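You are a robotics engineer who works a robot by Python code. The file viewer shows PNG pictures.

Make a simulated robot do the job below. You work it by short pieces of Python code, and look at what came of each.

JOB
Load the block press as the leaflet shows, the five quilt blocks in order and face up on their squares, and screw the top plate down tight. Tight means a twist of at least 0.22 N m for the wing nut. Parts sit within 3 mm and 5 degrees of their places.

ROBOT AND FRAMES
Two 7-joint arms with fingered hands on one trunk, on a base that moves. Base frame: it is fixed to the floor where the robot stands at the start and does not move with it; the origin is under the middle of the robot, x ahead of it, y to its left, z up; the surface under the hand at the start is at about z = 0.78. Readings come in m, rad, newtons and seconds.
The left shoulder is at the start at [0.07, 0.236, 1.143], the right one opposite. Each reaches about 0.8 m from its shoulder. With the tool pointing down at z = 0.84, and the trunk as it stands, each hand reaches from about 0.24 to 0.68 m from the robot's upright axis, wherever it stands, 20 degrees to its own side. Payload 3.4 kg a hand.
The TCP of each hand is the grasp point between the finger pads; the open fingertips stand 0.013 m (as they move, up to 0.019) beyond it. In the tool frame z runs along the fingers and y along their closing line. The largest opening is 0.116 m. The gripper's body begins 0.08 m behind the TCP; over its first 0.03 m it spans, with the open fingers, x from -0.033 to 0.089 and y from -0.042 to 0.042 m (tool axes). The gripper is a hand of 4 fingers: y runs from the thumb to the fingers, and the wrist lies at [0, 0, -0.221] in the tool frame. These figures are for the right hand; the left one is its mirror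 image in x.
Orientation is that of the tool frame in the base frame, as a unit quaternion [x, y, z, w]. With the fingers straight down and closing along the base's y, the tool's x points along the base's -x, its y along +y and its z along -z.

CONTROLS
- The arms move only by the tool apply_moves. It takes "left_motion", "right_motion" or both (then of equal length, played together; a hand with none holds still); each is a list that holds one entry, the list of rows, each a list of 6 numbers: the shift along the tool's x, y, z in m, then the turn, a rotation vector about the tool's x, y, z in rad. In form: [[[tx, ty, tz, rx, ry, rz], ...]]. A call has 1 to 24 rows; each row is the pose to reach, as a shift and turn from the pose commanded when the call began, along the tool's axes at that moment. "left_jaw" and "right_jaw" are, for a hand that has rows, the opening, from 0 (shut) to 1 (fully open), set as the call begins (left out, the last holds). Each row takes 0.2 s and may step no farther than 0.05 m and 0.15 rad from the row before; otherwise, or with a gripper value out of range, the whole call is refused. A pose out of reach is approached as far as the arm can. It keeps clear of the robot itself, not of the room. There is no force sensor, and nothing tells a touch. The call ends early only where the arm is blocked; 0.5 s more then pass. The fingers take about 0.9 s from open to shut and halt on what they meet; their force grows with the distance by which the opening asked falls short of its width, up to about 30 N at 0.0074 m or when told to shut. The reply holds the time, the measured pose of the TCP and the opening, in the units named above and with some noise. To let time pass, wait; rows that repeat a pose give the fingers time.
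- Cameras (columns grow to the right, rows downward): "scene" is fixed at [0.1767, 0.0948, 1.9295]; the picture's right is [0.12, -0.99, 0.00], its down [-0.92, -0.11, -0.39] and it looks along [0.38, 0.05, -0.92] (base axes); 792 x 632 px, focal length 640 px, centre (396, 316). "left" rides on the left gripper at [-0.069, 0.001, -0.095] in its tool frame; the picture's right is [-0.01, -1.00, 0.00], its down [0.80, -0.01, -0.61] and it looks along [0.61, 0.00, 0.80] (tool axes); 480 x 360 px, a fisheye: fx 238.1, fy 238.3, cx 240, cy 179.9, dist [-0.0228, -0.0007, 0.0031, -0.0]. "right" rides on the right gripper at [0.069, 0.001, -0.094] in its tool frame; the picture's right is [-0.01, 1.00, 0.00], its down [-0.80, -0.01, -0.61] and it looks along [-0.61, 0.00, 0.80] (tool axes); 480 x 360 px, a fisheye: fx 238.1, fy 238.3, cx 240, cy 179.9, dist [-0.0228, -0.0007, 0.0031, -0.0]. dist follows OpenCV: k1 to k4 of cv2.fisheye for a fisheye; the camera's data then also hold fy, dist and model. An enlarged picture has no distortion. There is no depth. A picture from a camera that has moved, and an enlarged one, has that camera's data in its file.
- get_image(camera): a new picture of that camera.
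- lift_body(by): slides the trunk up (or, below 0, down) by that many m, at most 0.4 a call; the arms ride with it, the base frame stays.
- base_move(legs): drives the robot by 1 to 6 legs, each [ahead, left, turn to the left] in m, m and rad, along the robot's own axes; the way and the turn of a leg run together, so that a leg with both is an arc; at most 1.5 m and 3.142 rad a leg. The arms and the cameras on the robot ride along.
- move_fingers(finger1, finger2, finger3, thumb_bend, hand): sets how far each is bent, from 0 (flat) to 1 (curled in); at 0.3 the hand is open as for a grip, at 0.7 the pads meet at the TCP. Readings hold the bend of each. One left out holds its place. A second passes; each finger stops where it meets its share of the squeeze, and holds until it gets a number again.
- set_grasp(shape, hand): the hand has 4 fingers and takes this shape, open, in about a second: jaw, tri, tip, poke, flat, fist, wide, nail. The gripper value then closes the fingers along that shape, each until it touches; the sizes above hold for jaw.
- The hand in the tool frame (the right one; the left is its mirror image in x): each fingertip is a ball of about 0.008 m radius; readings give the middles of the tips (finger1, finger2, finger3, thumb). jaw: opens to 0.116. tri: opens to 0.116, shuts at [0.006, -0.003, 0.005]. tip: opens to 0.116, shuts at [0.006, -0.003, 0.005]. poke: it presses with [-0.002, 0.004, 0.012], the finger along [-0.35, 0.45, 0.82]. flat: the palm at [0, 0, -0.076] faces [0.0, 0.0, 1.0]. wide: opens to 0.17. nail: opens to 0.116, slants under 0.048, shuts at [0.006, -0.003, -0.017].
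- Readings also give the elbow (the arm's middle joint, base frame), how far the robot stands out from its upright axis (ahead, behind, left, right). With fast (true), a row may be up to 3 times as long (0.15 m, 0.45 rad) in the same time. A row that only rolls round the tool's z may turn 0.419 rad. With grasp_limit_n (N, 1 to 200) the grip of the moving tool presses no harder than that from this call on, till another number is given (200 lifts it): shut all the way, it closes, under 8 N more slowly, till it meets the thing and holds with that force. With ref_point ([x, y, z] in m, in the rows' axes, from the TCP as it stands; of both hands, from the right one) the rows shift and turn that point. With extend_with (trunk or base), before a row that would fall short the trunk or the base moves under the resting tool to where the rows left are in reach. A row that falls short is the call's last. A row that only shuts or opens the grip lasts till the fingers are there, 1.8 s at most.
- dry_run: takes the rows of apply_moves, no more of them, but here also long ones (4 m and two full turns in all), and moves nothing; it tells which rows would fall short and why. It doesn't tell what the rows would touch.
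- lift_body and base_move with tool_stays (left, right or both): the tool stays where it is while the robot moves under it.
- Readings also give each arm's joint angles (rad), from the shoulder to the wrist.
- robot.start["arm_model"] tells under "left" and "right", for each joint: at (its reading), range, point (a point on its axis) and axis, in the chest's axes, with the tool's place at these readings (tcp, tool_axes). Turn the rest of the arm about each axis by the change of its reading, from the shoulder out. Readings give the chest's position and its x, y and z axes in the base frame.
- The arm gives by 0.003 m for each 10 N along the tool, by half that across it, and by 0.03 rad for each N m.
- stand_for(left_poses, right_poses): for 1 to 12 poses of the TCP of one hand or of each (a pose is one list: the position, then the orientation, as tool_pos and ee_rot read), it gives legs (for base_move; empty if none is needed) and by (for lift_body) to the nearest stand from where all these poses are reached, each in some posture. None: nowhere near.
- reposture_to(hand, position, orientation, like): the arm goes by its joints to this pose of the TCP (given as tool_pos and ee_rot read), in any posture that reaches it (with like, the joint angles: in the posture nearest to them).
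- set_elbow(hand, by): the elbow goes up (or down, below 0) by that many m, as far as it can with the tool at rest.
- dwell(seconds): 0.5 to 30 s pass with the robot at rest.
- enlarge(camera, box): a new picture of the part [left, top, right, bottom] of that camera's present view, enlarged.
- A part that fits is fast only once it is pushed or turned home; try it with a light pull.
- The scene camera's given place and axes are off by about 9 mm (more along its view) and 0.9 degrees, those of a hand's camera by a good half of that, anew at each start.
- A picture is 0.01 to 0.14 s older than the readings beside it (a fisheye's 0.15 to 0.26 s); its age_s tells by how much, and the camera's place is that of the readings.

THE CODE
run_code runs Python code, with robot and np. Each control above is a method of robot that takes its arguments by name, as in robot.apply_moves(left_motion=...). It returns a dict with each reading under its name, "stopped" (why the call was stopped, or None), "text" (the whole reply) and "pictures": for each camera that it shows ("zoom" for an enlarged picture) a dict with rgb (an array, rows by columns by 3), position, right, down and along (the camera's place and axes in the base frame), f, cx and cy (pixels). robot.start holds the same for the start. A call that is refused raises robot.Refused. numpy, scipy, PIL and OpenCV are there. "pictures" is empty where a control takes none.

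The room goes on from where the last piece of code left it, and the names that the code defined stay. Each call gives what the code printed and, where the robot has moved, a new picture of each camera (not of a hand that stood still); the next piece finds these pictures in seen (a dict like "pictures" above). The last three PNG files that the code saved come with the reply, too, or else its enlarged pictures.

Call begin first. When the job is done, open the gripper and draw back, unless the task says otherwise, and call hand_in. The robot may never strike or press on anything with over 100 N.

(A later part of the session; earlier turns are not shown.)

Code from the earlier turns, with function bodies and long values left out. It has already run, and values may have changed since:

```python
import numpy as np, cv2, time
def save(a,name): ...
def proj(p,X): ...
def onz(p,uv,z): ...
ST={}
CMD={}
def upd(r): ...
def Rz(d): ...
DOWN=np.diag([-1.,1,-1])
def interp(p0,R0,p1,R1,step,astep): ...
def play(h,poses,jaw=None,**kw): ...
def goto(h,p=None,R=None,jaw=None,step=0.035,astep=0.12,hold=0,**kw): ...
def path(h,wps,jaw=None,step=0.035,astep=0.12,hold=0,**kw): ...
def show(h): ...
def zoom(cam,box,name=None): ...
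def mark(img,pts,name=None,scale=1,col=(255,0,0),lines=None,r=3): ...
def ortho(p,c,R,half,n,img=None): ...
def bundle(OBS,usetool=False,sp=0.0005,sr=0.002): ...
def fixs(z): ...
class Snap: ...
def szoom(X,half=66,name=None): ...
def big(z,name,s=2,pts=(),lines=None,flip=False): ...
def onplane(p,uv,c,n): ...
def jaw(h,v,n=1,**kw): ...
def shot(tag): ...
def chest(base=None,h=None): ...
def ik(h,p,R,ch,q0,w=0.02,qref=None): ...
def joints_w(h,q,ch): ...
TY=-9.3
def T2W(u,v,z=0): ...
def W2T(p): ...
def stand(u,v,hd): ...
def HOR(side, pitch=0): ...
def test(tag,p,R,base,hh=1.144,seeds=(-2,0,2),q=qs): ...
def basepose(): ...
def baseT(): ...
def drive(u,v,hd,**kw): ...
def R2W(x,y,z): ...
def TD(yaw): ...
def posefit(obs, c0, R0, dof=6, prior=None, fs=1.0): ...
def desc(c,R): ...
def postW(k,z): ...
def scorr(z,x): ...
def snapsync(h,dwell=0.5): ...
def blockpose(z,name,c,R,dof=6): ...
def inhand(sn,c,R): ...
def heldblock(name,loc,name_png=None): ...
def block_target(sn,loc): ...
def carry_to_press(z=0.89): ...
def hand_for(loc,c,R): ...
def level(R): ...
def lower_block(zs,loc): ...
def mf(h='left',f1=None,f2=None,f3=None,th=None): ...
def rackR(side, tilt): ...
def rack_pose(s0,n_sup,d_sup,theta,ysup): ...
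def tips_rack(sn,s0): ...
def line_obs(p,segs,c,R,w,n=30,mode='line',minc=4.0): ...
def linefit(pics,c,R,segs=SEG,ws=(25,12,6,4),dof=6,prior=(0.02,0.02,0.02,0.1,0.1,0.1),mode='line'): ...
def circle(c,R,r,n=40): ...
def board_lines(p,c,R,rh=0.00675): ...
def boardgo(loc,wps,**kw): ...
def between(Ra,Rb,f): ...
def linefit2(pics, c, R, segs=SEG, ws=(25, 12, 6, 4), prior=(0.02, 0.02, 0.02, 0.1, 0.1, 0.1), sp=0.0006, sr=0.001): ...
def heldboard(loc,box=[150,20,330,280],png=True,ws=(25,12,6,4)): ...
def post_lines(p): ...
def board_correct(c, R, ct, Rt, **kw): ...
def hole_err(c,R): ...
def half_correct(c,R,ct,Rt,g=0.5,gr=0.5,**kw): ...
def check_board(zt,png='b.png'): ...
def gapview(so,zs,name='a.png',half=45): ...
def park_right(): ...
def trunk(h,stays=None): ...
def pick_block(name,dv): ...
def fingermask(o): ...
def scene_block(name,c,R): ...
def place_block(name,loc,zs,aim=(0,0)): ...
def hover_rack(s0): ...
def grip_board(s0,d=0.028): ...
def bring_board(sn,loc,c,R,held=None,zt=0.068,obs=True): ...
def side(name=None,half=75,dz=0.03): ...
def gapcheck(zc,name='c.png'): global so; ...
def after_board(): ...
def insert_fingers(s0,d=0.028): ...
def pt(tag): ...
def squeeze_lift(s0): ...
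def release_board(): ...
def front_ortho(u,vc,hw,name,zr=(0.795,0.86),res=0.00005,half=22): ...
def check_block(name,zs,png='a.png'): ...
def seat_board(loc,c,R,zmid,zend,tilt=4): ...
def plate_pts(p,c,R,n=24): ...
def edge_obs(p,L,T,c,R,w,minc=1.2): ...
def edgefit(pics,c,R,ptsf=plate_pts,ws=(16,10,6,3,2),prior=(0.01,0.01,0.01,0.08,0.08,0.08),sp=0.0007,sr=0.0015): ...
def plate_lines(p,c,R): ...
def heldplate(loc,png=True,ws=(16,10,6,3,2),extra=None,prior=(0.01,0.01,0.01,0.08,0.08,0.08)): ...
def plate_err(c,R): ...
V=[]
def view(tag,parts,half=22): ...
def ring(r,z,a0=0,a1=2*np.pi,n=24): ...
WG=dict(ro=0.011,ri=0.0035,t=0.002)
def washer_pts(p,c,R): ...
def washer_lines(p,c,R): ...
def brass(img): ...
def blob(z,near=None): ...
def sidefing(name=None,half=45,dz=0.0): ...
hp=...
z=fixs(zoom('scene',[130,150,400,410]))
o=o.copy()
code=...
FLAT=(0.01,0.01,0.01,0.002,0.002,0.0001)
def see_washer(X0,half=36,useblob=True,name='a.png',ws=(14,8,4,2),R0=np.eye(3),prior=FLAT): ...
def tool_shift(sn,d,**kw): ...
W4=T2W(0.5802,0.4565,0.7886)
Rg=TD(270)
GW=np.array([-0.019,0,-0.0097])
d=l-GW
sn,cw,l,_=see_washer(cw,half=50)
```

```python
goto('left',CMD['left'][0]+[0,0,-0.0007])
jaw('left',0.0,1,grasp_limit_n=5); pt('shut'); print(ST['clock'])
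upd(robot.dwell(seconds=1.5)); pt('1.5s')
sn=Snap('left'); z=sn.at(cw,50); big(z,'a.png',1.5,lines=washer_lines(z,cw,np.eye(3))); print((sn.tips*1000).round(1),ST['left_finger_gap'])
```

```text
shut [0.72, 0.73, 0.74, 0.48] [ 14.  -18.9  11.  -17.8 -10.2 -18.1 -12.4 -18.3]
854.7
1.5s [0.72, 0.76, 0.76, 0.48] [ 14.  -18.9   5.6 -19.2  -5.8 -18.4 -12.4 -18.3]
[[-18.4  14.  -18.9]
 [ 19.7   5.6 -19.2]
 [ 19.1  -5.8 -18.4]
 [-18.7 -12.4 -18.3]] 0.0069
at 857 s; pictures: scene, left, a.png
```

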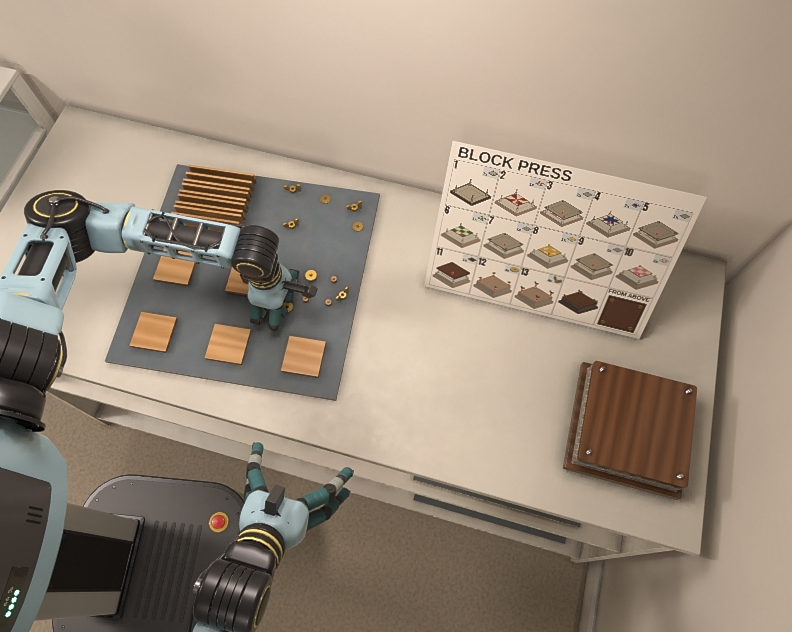

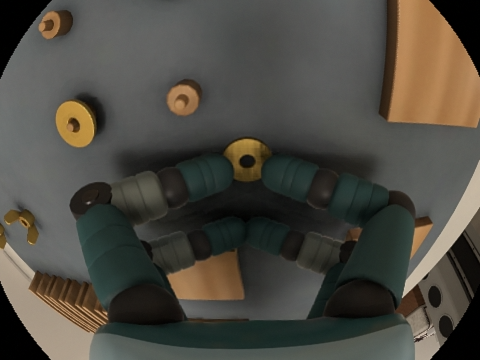

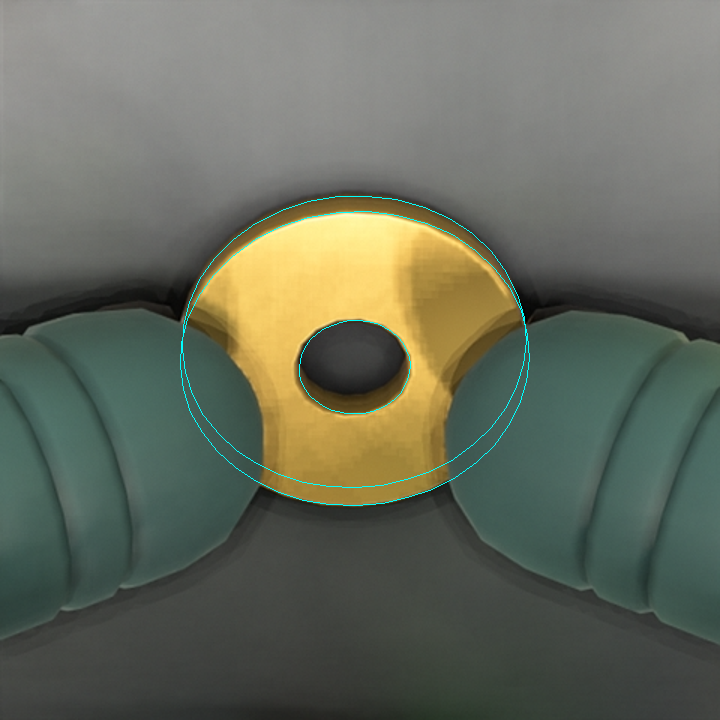

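```python
goto('left',CMD['left'][0]+[0,0,0.008],step=0.004)
HELD=(0.004,0.004,0.004,0.2,0.2,0.0001)
def held_washer(l,name='a.png',Rl=None):
    sn=Snap('left'); c0=sn.pt+sn.Rt@l; R0=sn.Rt@(DOWN if Rl is None else Rl)
    sn,c,l,R=see_washer(c0,half=50,useblob=False,name=name,R0=R0,prior=HELD,ws=(10,6,4,2)); print((sn.tips[:,1:]*1000).round(1).ravel())
    return sn,c,l,sn.Rt.T@R
sn,c,lw,Rl=held_washer(np.array([-0.0191,0.0002,-0.0095]))
```

```text
washer T [0.5806 0.4566 0.7958] in tool [-19.32   0.19  -9.41] n [-0.002  0.003 -1.   ] (0.12, [43], 42)
[ 12.4 -18.4   5.6 -19.2  -5.8 -18.4 -12.4 -18.3]
at 859 s; pictures: scene, left, a.png
```

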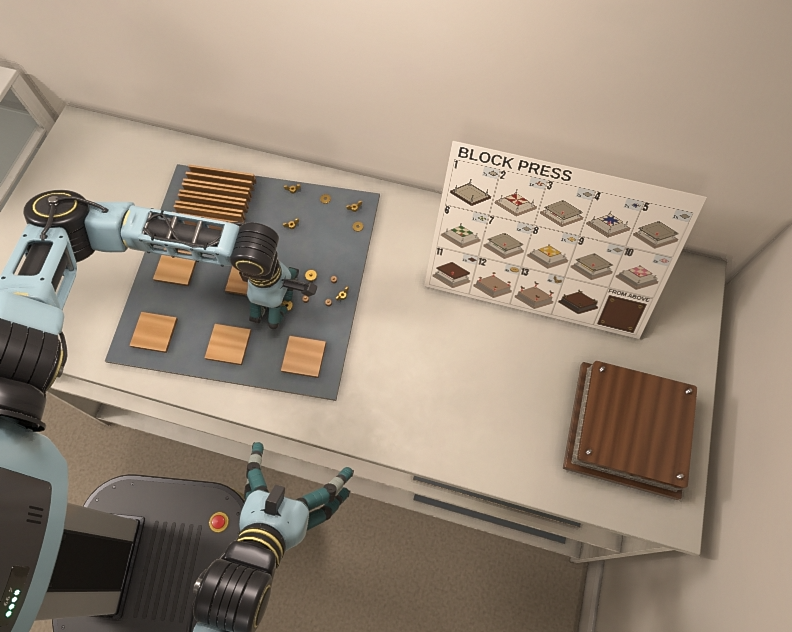

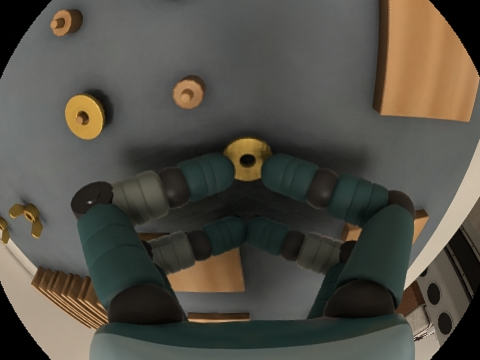

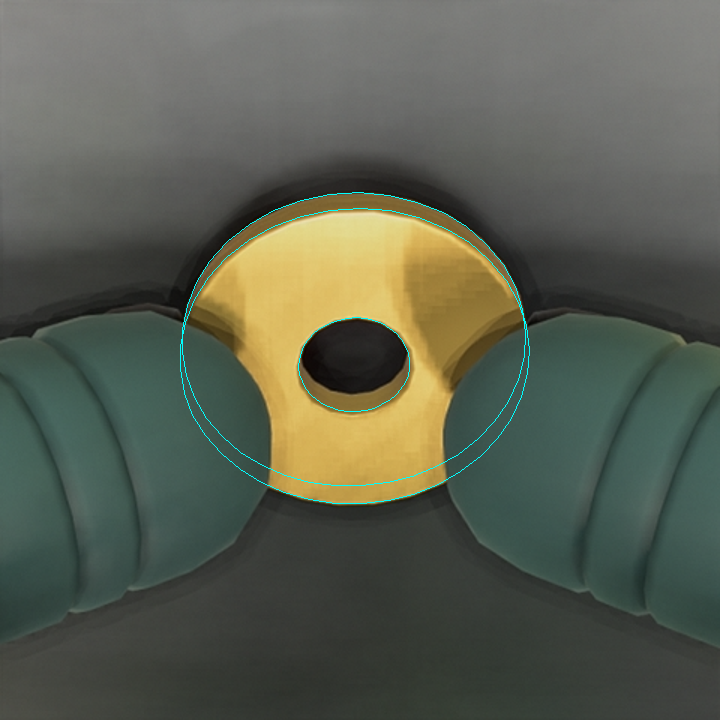

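```python
upd(robot.dwell(seconds=6)); sn,c,lw2,Rl=held_washer(lw,None)
if np.linalg.norm(lw2-lw)<0.0004:
    goto('left',CMD['left'][0]+[0,0,0.04],step=0.008); sn,c,lw,Rl=held_washer(lw)
    park_right(); show('right')
```

```text
washer T [0.5805 0.4566 0.7956] in tool [-19.26   0.21  -9.28] n [-0.003  0.003 -1.   ] (0.12, [43], 42)
[ 12.4 -18.4   5.6 -19.2  -5.8 -18.4 -12.4 -18.3]
washer T [0.5793 0.457  0.8353] in tool [-19.24   0.2   -9.2 ] n [-0.003  0.002 -1.   ] (0.19, [43], 40)
[ 12.4 -18.4   5.6 -19.2  -5.8 -18.4 -12.4 -18.3]
right pos [-0.0134  0.3515  0.9525] errmm [-1.   0.2  1.1] errdeg [-0.2  -0.16 -0.19] gap 0.1159 q [ 1.46  1.03 -1.31  2.38 -1.5   1.72  2.22] elbow [-0.2983, 0.4423, 1.1249]
at 871 s; pictures: scene, right, left, a.png
```

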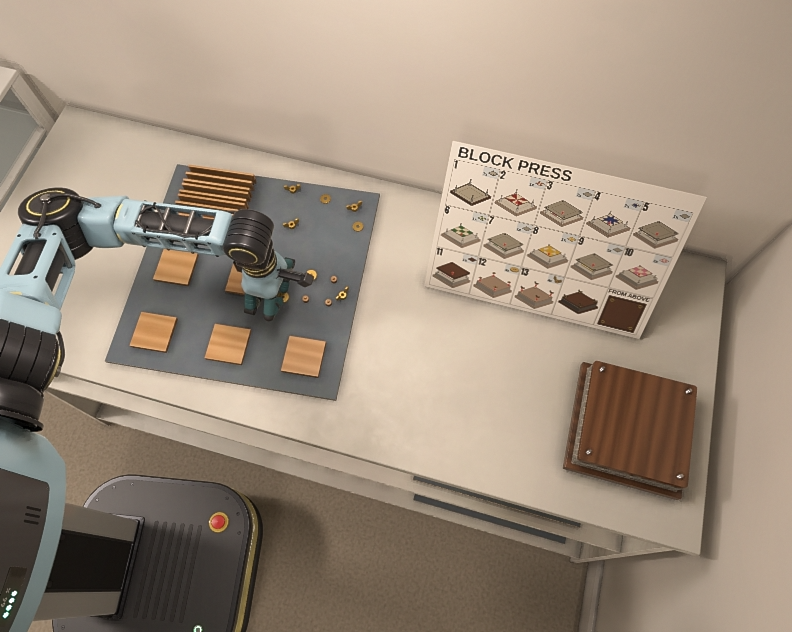

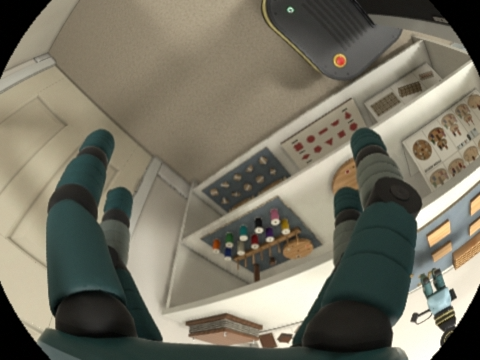

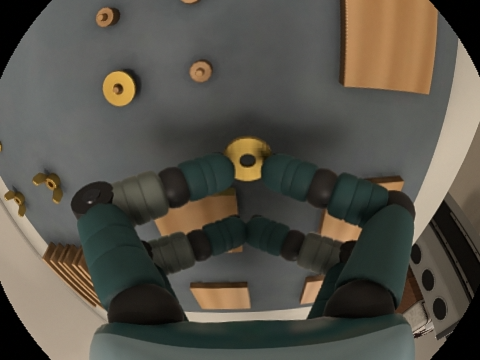

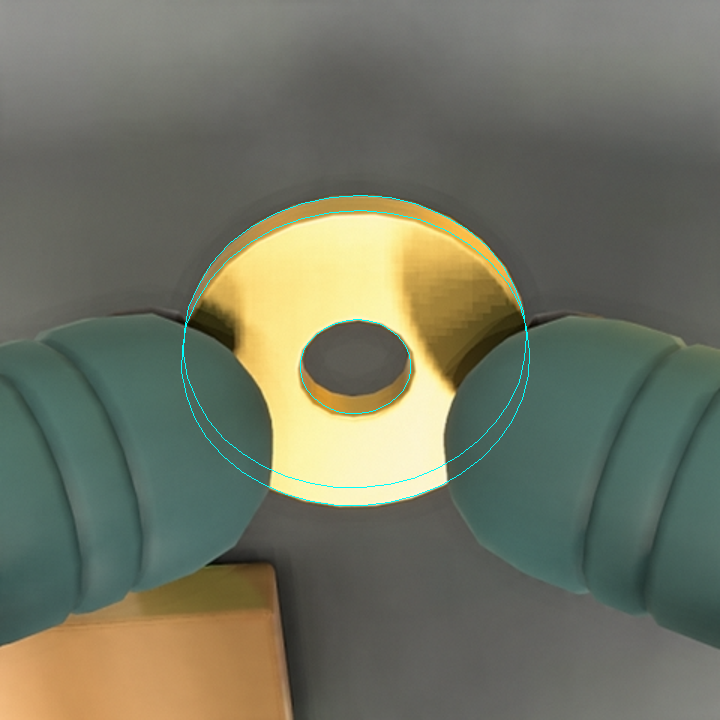

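```python
ZS=0.8555; ZP=0.8438
drive(0.04,0.22,-80)
Rg=TD(180); S=postW('NL',ZS)
path('left',[(CMD['left'][0]+[0,0,0.06],TD(240)),(S-Rg@lw+[0,0,0.034],Rg)],step=0.025,astep=0.15); show('left')
sn,c,lw,Rl=held_washer(lw,None)
z=sn.at(S,40); big(z,'a.png',2,lines=[proj(z,circle(S,np.eye(3),0.002)),proj(z,circle(S-[0,0,0.001],np.eye(3),0.003)),proj(z,circle(postW('NL',ZP),np.eye(3),0.0035))])
```

```text
base T [  0.043    0.2172 -79.6056] out [0.413, 0.263, 0.563, 0.521]
left pos [ 0.4361 -0.2049  0.8808] errmm [-0.2  1.3  0.5] errdeg [-0.12 -0.1   0.01] gap 0.0064 q [-0.83  1.88  0.63  1.97  1.67 -1.28  0.41] elbow [0.5727, 0.0564, 1.1874]
washer T [ 0.444  -0.1324  0.8898] in tool [-19.36   0.06  -9.36] n [-0.038 -0.013 -0.999] (0.18, [38], 35)
[ 12.4 -17.9   6.  -19.7  -6.5 -18.3 -11.7 -17.3]
at 878 s; pictures: scene, right, left, a.png
```

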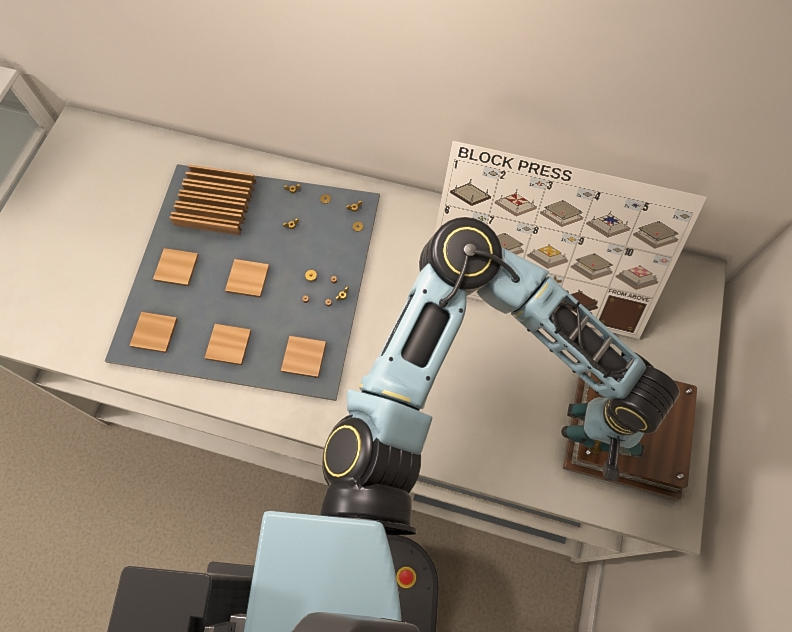

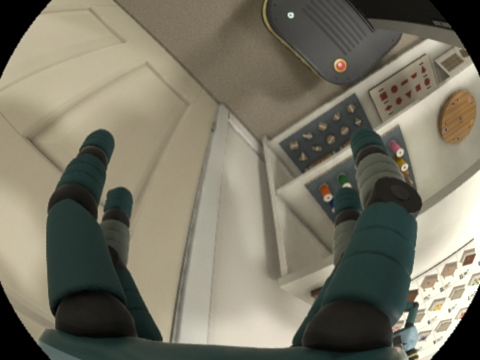

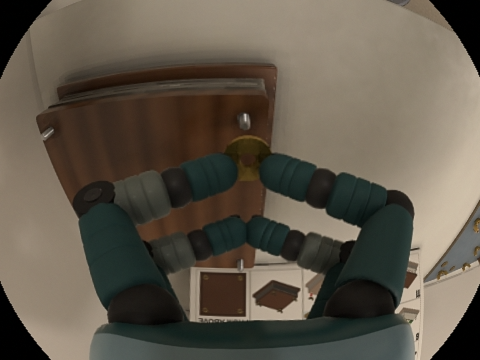

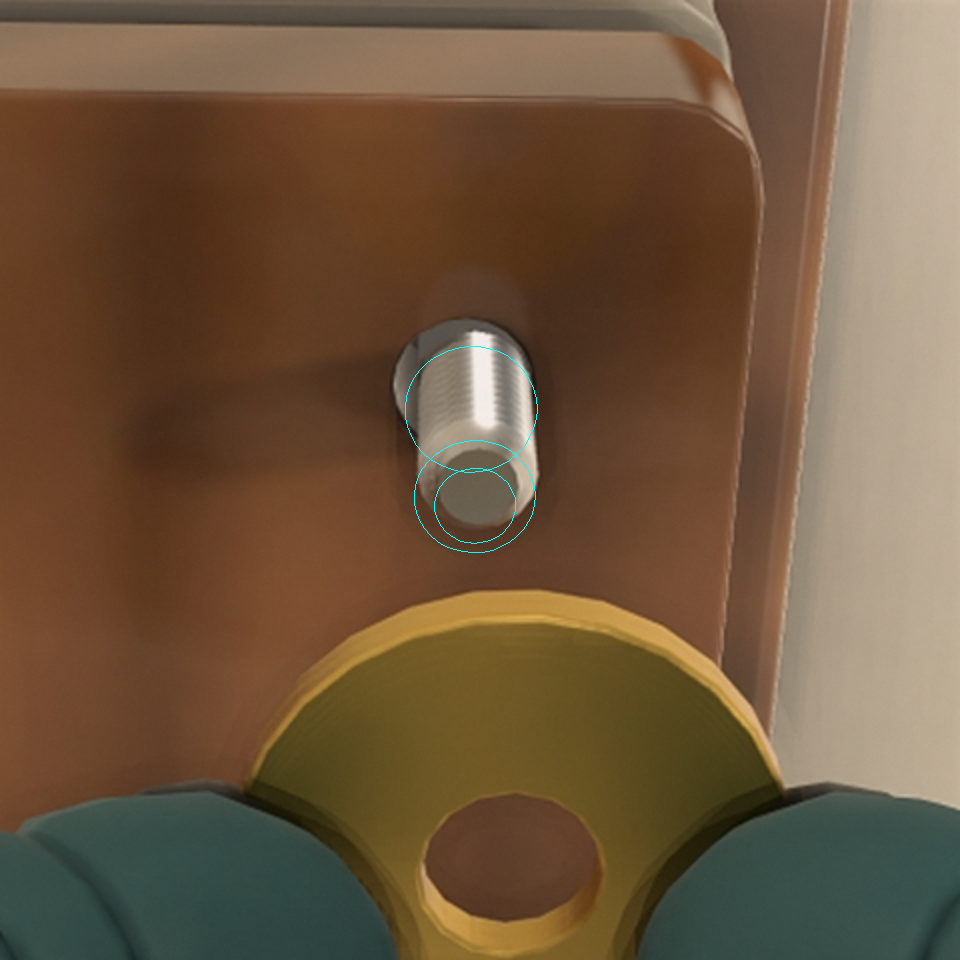

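```python
code='''
def stud_pts(p,c,R):
    cam=(p['position']-c)@R; a=np.arctan2(cam[1],cam[0]); P,T=ring(0.002,0,n=24); P=[P];T=[T]
    for s in(1,-1):
        zz=np.linspace(-0.003,-0.009,8); P.append(np.c_[0*zz+0.003*np.cos(a+s*np.pi/2),0*zz+0.003*np.sin(a+s*np.pi/2),zz]); T.append(np.tile([0,0,1.],(8,1)))
    return np.vstack(P),np.vstack(T)
def stud_lines(z,S):
    return [proj(z,circle(S,np.eye(3),0.002)),proj(z,circle(S-[0,0,0.002],np.eye(3),0.003)),proj(z,circle(S-[0,0,0.0117],np.eye(3),0.003))]
def see_stud(S,sn=None,name='b.png',half=30):
    sn=sn or Snap('left'); z=sn.at(S,half); best=None
    g=z['rgb'].astype(np.float32); gg=cv2.GaussianBlur(g,(0,0),1.2)
    gx=cv2.Sobel(gg,cv2.CV_32F,1,0); gy=cv2.Sobel(gg,cv2.CV_32F,0,1)
    P,T=stud_pts(z,S,np.eye(3)); q=proj(z,P+S); t=proj(z,P+S+T*0.0002)-q; t/=np.linalg.norm(t,axis=1,keepdims=True); nn=np.c_[-t[:,1],t[:,0]]
    sc=np.zeros((101,101)); off=np.arange(-50,51)
    for qi,ni in zip(q,nn):
        e=np.sqrt(np.minimum(np.linalg.norm(gx*ni[0]+gy*ni[1],axis=2),120)); x0,y0=int(qi[0]),int(qi[1]); sc+=e[y0-50:y0+51,x0-50:x0+51]
    j=np.unravel_index(sc.argmax(),sc.shape); S1=onz(z,proj(z,S)[0]+[off[j[1]],off[j[0]]],S[2])[0]
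    (S2,_),hp,info=edgefit([(z,None)],S1,np.eye(3),stud_pts,ws=(3,2),prior=(0.01,0.01,0.00005,1e-4,1e-4,1e-4))
    l=sn.Rt.T@(S2-sn.pt); print('stud d',(W2T(S2-S)*1000).round(2),'in tool',(l*1000).round(2),info[:3])
    if name: big(z,name,1.5,lines=stud_lines(z,S2))
    return S2,l
'''
open('/workdir/runs/start0/lib9.py','a').write(code); exec(code)
S2,ls=see_stud(S,sn)
d=ls-lw-[0,0,0.002+0.002]; print(d*1000)
tool_shift(sn,d,step=0.008)
sn,c,lw,Rl=held_washer(lw,None); z=sn.at(c,40); big(z,'a.png',2,lines=stud_lines(z,S2)+washer_lines(z,c,sn.Rt@Rl)); print('stud pred in tool',(sn.Rt.T@(S2-sn.pt)*1000).round(2))
```

```text
stud d [-1.04  0.08 -0.  ] in tool [-19.84   0.75  24.92] (0.4, [39], 39)
[-0.4799  0.6946 30.2798]
washer T [ 0.445  -0.1335  0.8604] in tool [-19.39   0.09  -9.34] n [-0.041 -0.006 -0.999] (0.2, [40], 38)
[ 12.4 -17.9   6.  -19.7  -6.5 -18.3 -11.7 -17.3]
stud pred in tool [-20.81  -0.33  -4.44]
at 881 s; pictures: scene, left, b.png, a.png
```

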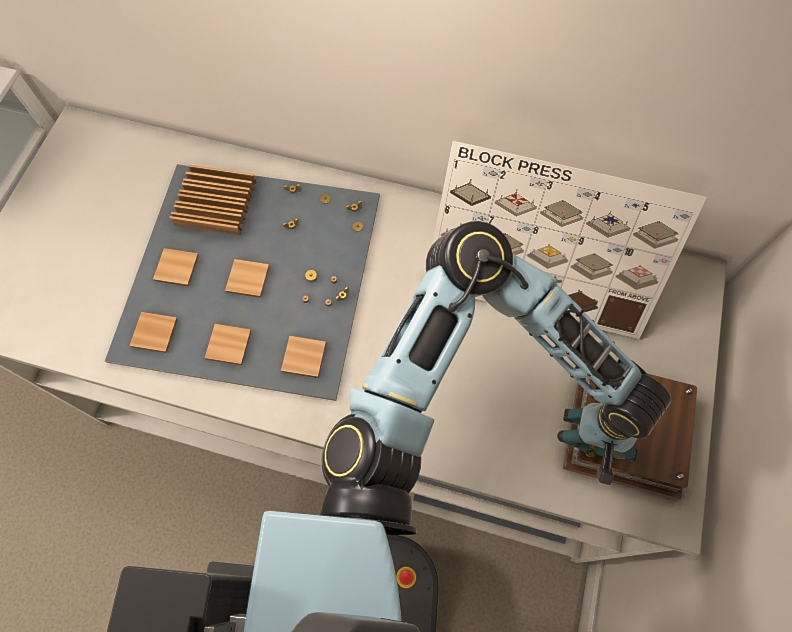

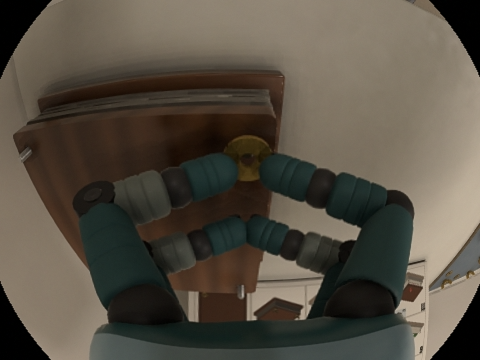

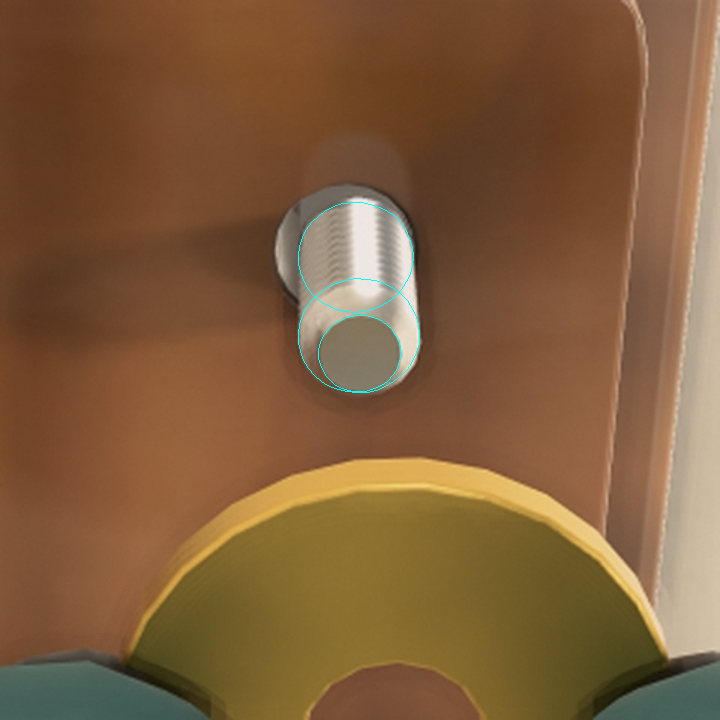

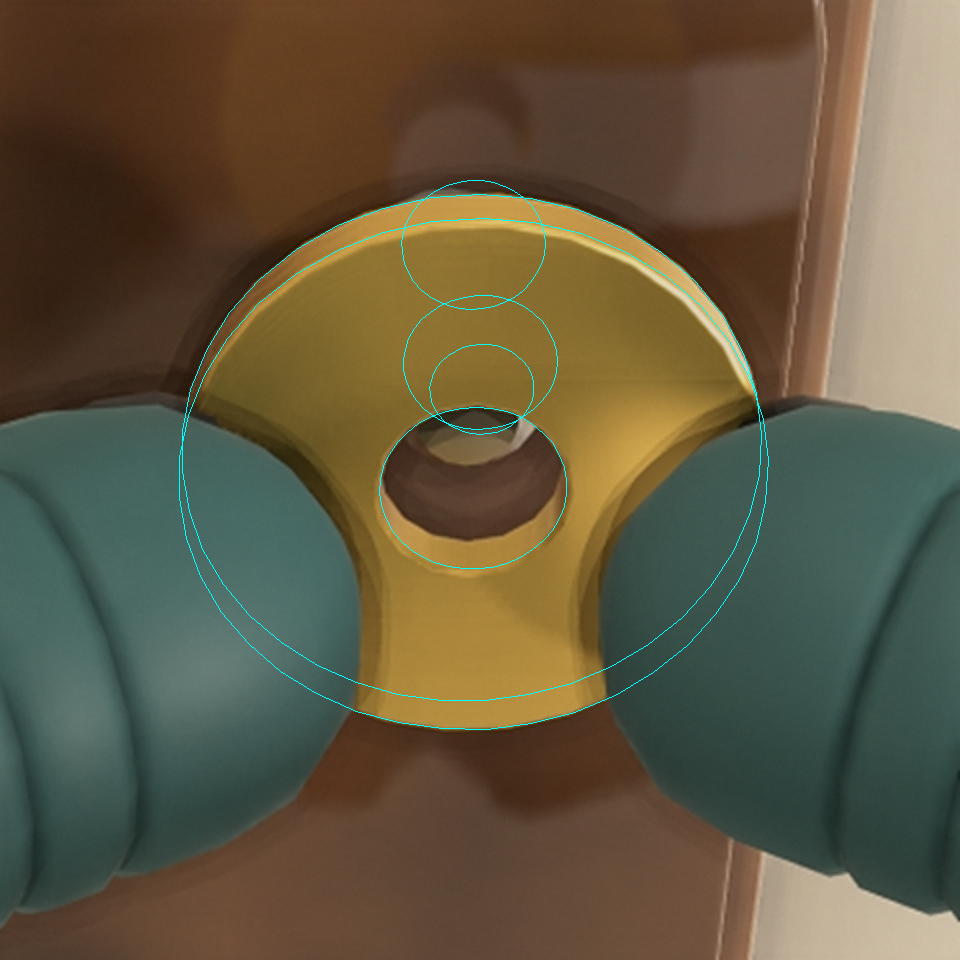

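```python
goto('left',CMD['left'][0]+[0,0,-0.006],step=0.0015)
sn,c,lw2,Rl=held_washer(lw,'a.png')
```

```text
washer T [ 0.4444 -0.133   0.8537] in tool [-19.31   0.08  -9.17] n [-0.047 -0.009 -0.999] (0.17, [38], 36)
[ 12.4 -17.9   6.  -19.7  -6.5 -18.3 -11.7 -17.3]
at 883 s; pictures: scene, left, a.png
```

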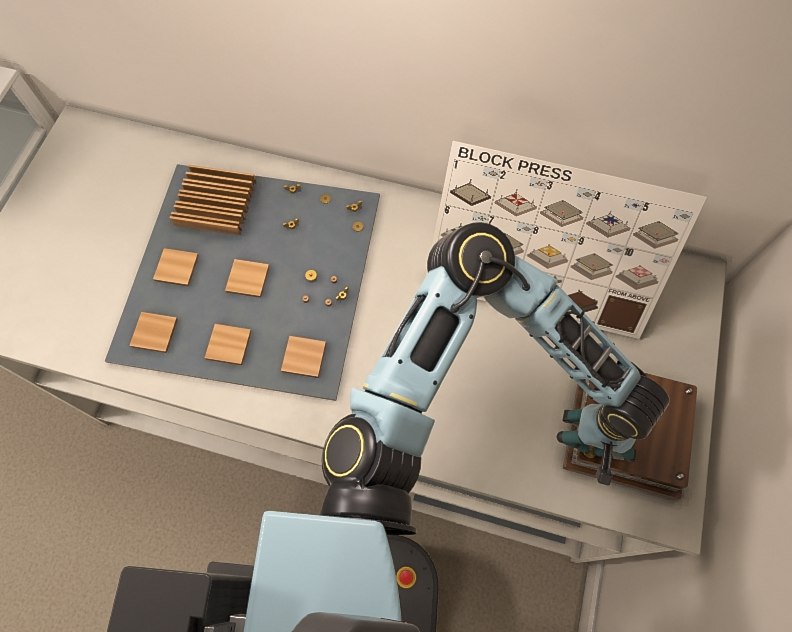

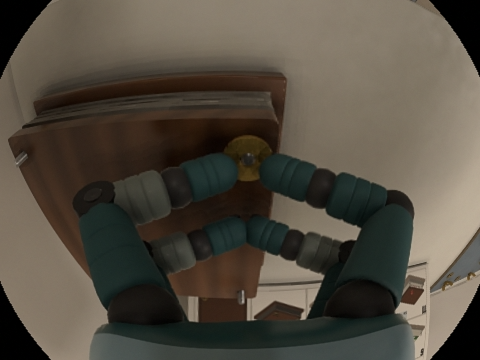

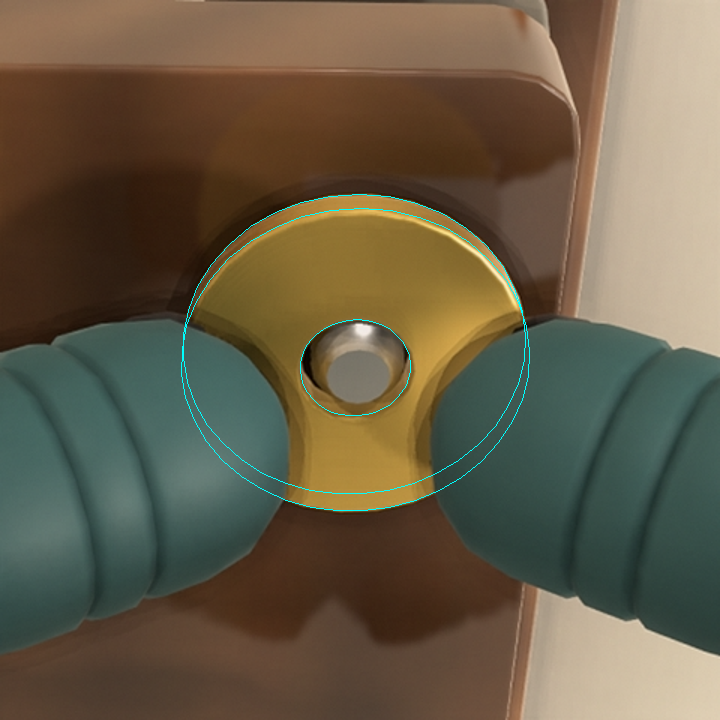

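```python
goto('left',CMD['left'][0]+[0,0,-0.007],step=0.0018)
sn=Snap('left'); a=sn.at(postW('NL',ZP+0.003),50)['rgb']
jaw('left',0.28,1,grasp_limit_n=200)
goto('left',CMD['left'][0]+[0,0,0.03],step=0.008)
sn,c,l,_=see_washer(postW('NL',ZP+0.002),useblob=False,name='b.png'); print((W2T(c-postW('NL',ZP))*1000).round(2)); save(a,'a.png')
```

```text
washer T [ 0.447  -0.1325  0.8414] in tool [-17.41  -0.38  26.35] n [ 0.002  0.    -1.   ] (0.49, [46], 34)
[ 2.32  0.65 -2.37]
at 888 s; pictures: scene, left, b.png, a.png
```

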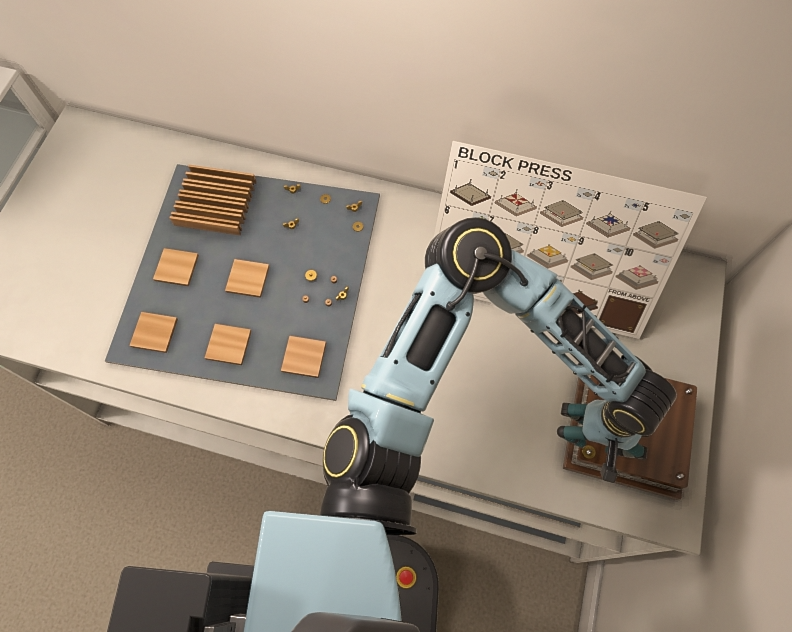

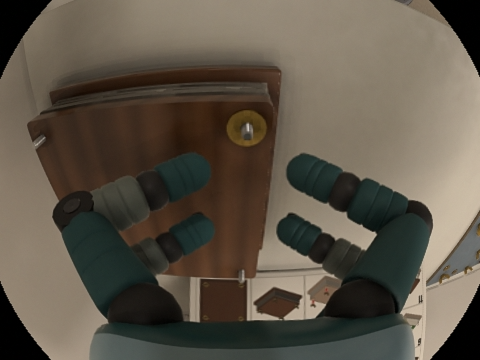

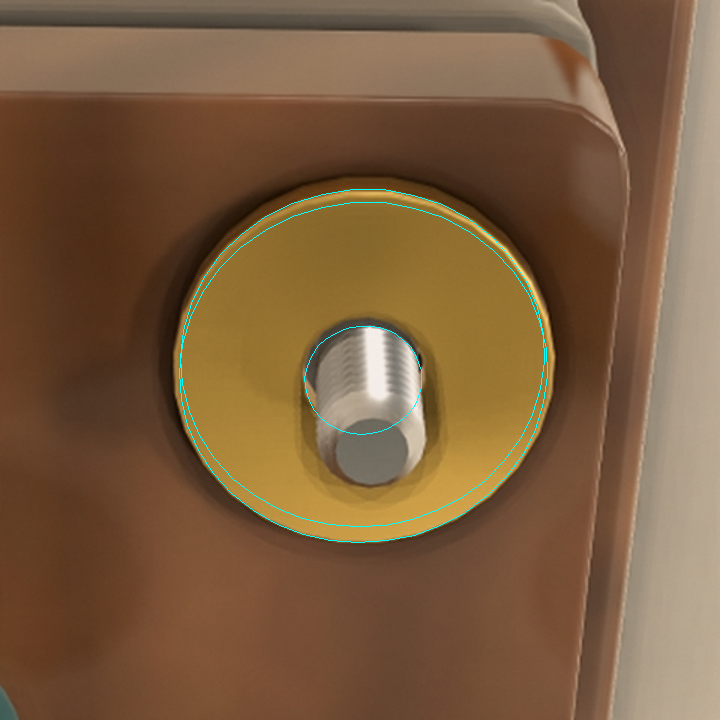

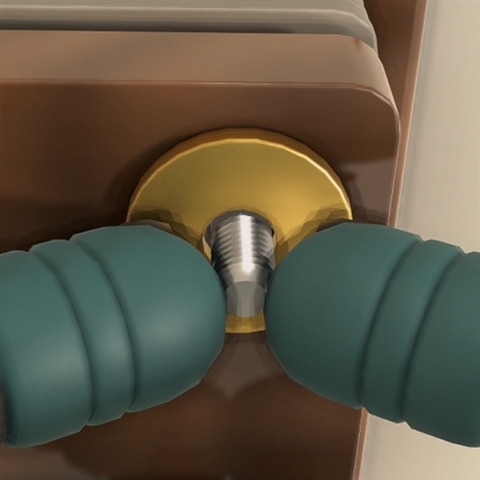

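```python
def to_tray(v):
    path('left',[(np.r_[CMD['left'][0][:2],0.90],None),(T2W(0.55,-0.06,0.90),TD(180))])
    drive(0.04,v,-80)
def lineup(X,Rg,G,hover=0.022):
    path('left',[(X-Rg@G+[0,0,0.07],Rg),(X-Rg@G+[0,0,hover],Rg)],jaw=0.29,astep=0.15); show('left')
    return see_washer(X)
def settle(sn,cw,l,G):
    d=l-G; tool_shift(sn,[d[0],d[1],d[2]-0.005],step=0.005)
    sn,cw,l,_=see_washer(cw,name=None)
    d=l-G; tool_shift(sn,[0.6*d[0],0.6*d[1],d[2]],step=0.002)
    sn,cw,l,_=see_washer(cw,half=50); print((sn.tips*1000).round(1).ravel()); return sn,cw,l
to_tray(0.66)
W3=T2W(0.6539,0.4315,0.7979); G=np.array([-0.019,0,-0.0100])
sn,cw,l,_=lineup(W3,TD(270),G)
```

```text
base T [  0.0393   0.6577 -79.5196] out [0.441, 0.263, 0.57, 0.521]
left pos [0.7182 0.3397 0.8079] errmm [ 0.1  0.8 -2. ] errdeg [ 0.16 -0.01  0.22] gap 0.0329 q [-0.5   0.99  0.65  1.7   1.07 -1.7   1.16] elbow [0.6203, 0.6293, 1.0062]
washer T [0.6535 0.4313 0.7985] in tool [-19.76  -1.28  10.05] n [ 0.003 -0.001 -1.   ] (0.3, [59], 55)
at 896 s; pictures: scene, right, left, a.png
```

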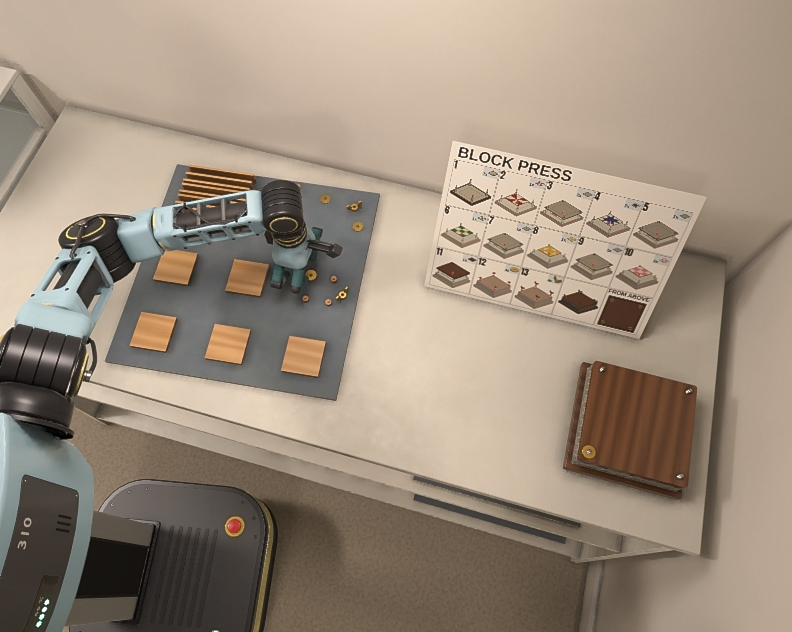

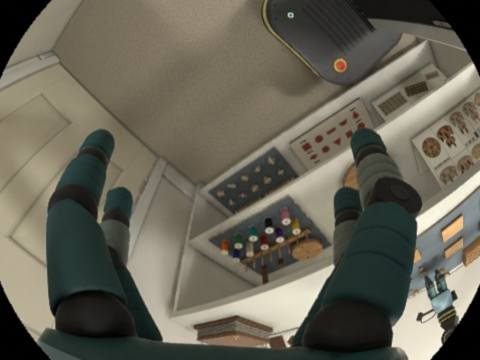

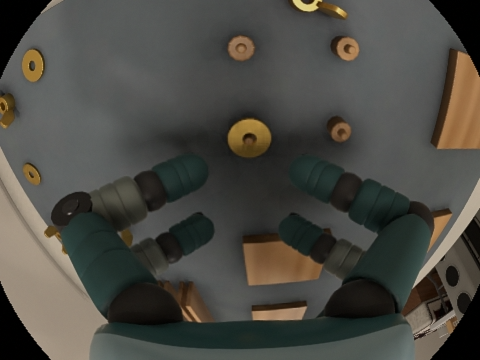

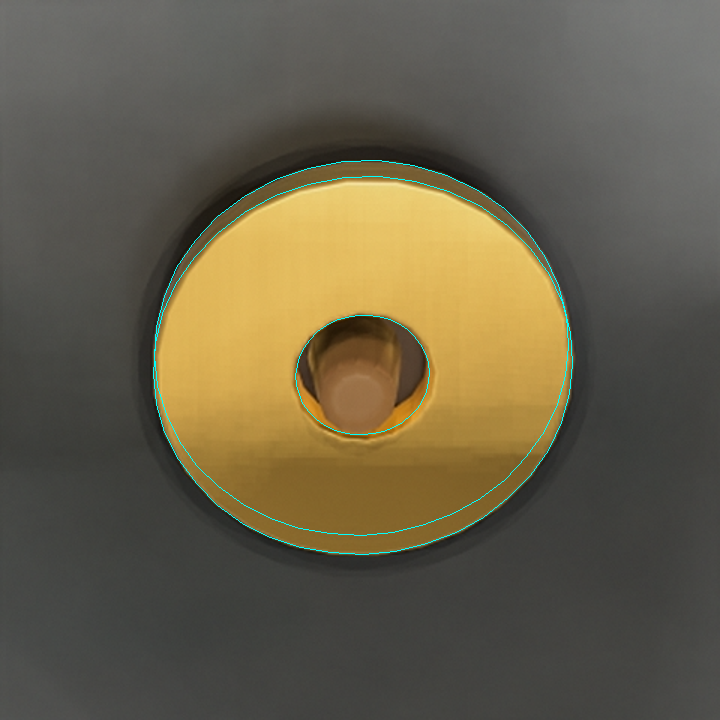

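```python
G=np.array([-0.019,0,-0.0103]); sn,cw,l=settle(sn,cw,l,G)
```

```text
washer T [0.6538 0.4317 0.7979] in tool [-18.18   0.23  -4.92] n [ 0.001 -0.001 -1.   ] (0.27, [58], 55)
washer T [0.6533 0.4312 0.7974] in tool [-19.31   0.32 -10.09] n [ 0.002 -0.001 -1.   ] (0.18, [59], 56)
[-19.5  23.6 -18.2  18.7  24.1 -16.9  19.6 -24.1 -17.4 -19.6 -25.3 -18.1]
at 899 s; pictures: scene, left, a.png
```

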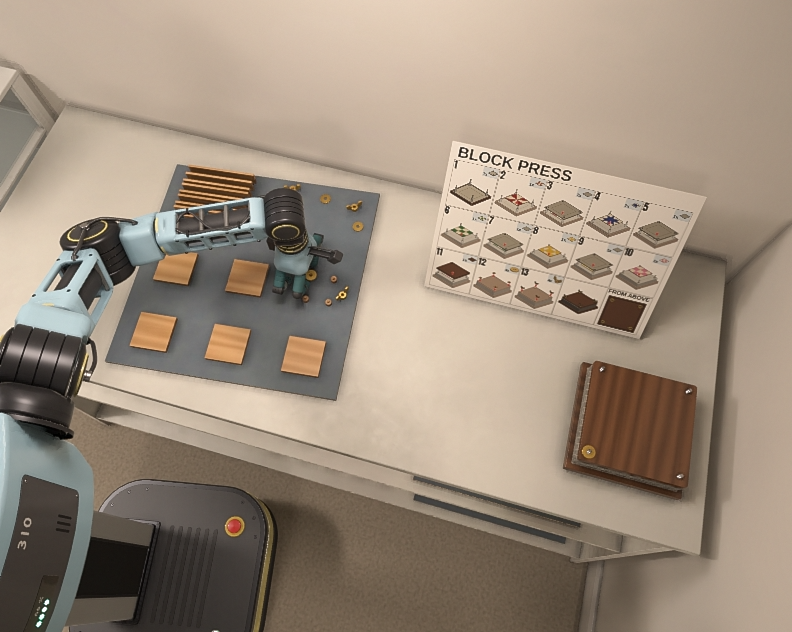

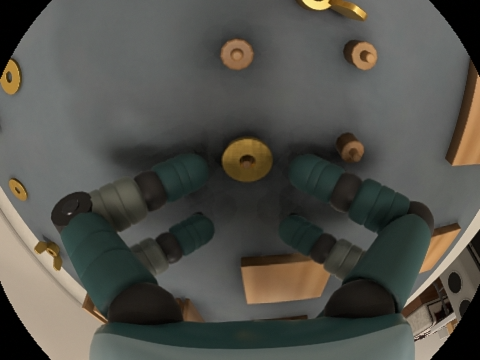

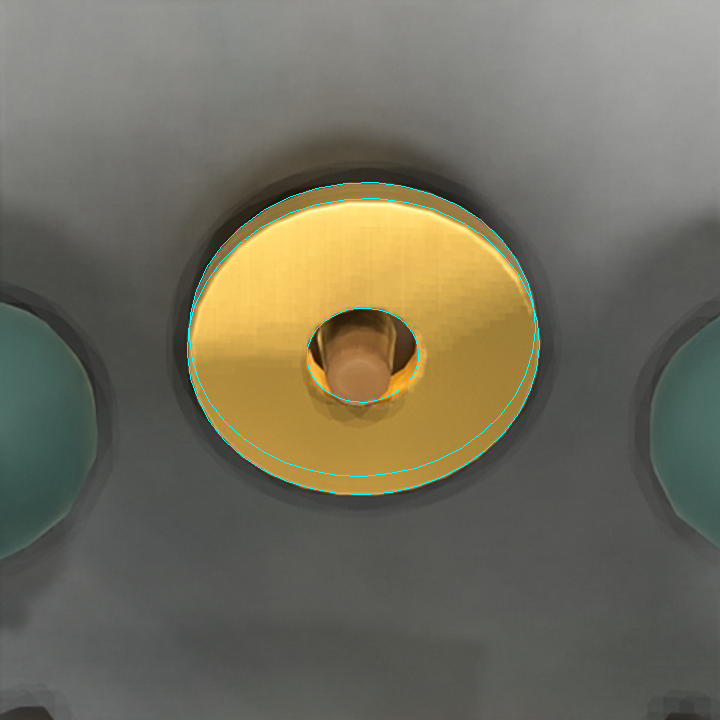

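```python
def shut_lift(l,h=0.012):
    global t0
    jaw('left',0.0,1,grasp_limit_n=5); t0=ST['clock']; pt('shut')
    play('left',[CMD['left']]*2+interp(*CMD['left'],CMD['left'][0]+[0,0,h],CMD['left'][1],0.004,1))
    return held_washer(l)
sn,c,lw,Rl=shut_lift(l); print(ST['clock']-t0)
```

```text
shut [0.71, 0.76, 0.75, 0.48] [ 15.  -18.1   6.3 -17.8  -6.8 -17.  -13.8 -17.9]
washer T [0.6544 0.432  0.8083] in tool [-19.34   0.8   -8.98] n [ 0.017  0.011 -1.   ] (0.16, [43], 42)
[ 14.4 -16.8   6.1 -17.6  -7.5 -18.  -13.3 -17.1]
2.3999999999999773
at 903 s; pictures: scene, left, a.png
```

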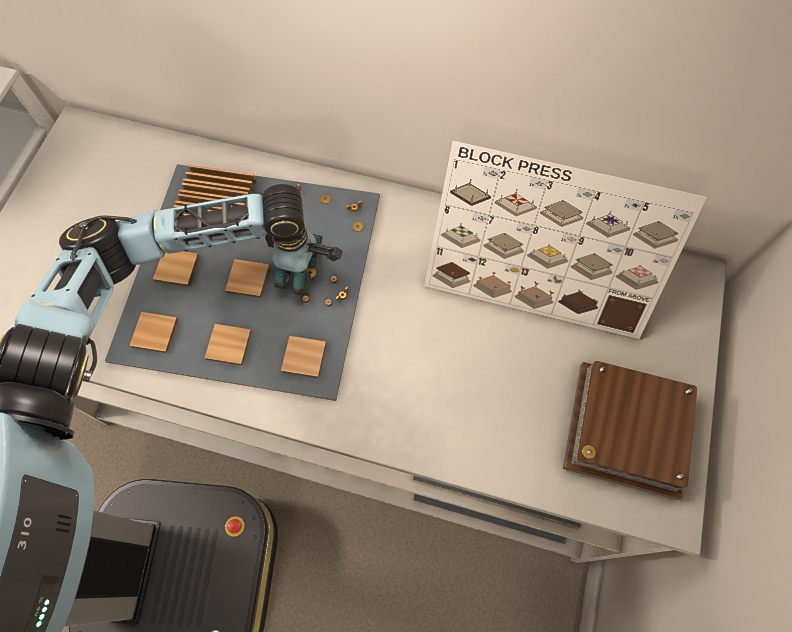

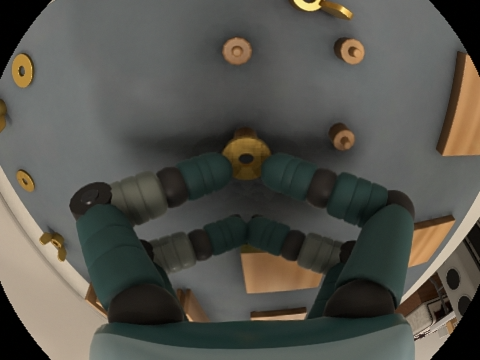

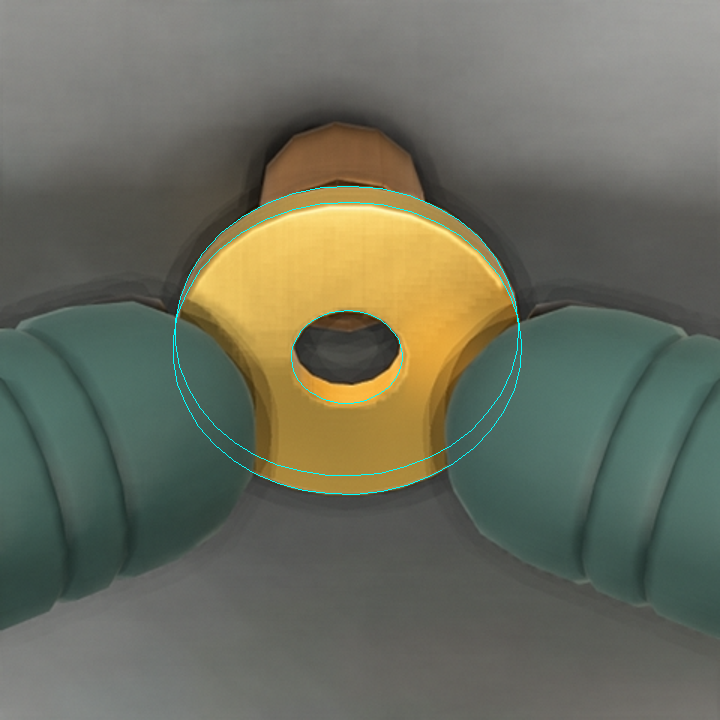

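```python
def carry_washer(k,bv,lw,Rg=None):
    Rg=TD(180) if Rg is None else Rg
    p=CMD['left'][0]; b=baseT()
    path('left',[(p+[0,0,0.024],None),(T2W(0.56,b[1]-0.24,0.885),between(CMD['left'][1],Rg,0.7))],step=0.03,astep=0.15)
    drive(0.04,bv,-80); S=postW(k,ZS)
    path('left',[(S-Rg@lw+[0,0,0.034],Rg)],step=0.035,astep=0.15); show('left')
    sn,c,lw,Rl=held_washer(lw,None)
    S2,ls=see_stud(S,sn)
    d=ls-lw-[0,0,0.002+0.0015]; tool_shift(sn,d,step=0.008)
    sn,c,lw,Rl=held_washer(lw,None); z=sn.at(c,40); St=c+sn.Rt@[0,0,0.0035]
    big(z,'a.png',2,lines=stud_lines(z,St)[:1]+washer_lines(z,c,sn.Rt@Rl)); print('stud pred in tool',(sn.Rt.T@(S2-sn.pt)*1000).round(2),'t',ST['clock']-t0)
    return sn,c,lw
sn,c,lw=carry_washer('FR',0.15,lw)
```

```text
base T [  0.0416   0.1458 -79.5254] out [0.4, 0.263, 0.554, 0.522]
left pos [ 0.5609 -0.3779  0.8799] errmm [ 0.7  0.  -0.6] errdeg [0.24 0.1  0.24] gap 0.0 q [-1.09  2.22  0.57  1.12  2.13 -1.19 -0.23] elbow [0.5131, -0.0937, 1.2021]
washer T [ 0.5969 -0.2836  0.8871] in tool [-18.38   1.13  -7.87] n [ 0.057  0.04  -0.998] (0.36, [9], 7)
[  6.1 -18.3   6.2 -15.9  -5.6 -16.1  -5.5 -17.9]
stud d [-0.08  0.68 -0.  ] in tool [-20.69   0.08  23.72] (0.32, [39], 38)
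washer T [ 0.5939 -0.284   0.8611] in tool [-19.56   1.56  -9.66] n [-0.012  0.023 -1.   ] (0.64, [22], 13)
[  6.1 -18.3   6.2 -15.9  -5.6 -16.1  -5.5 -17.9]
stud pred in tool [-18.94   0.14  -4.02] t 13.299999999999955
at 914 s; pictures: scene, right, left, b.png, a.png
```

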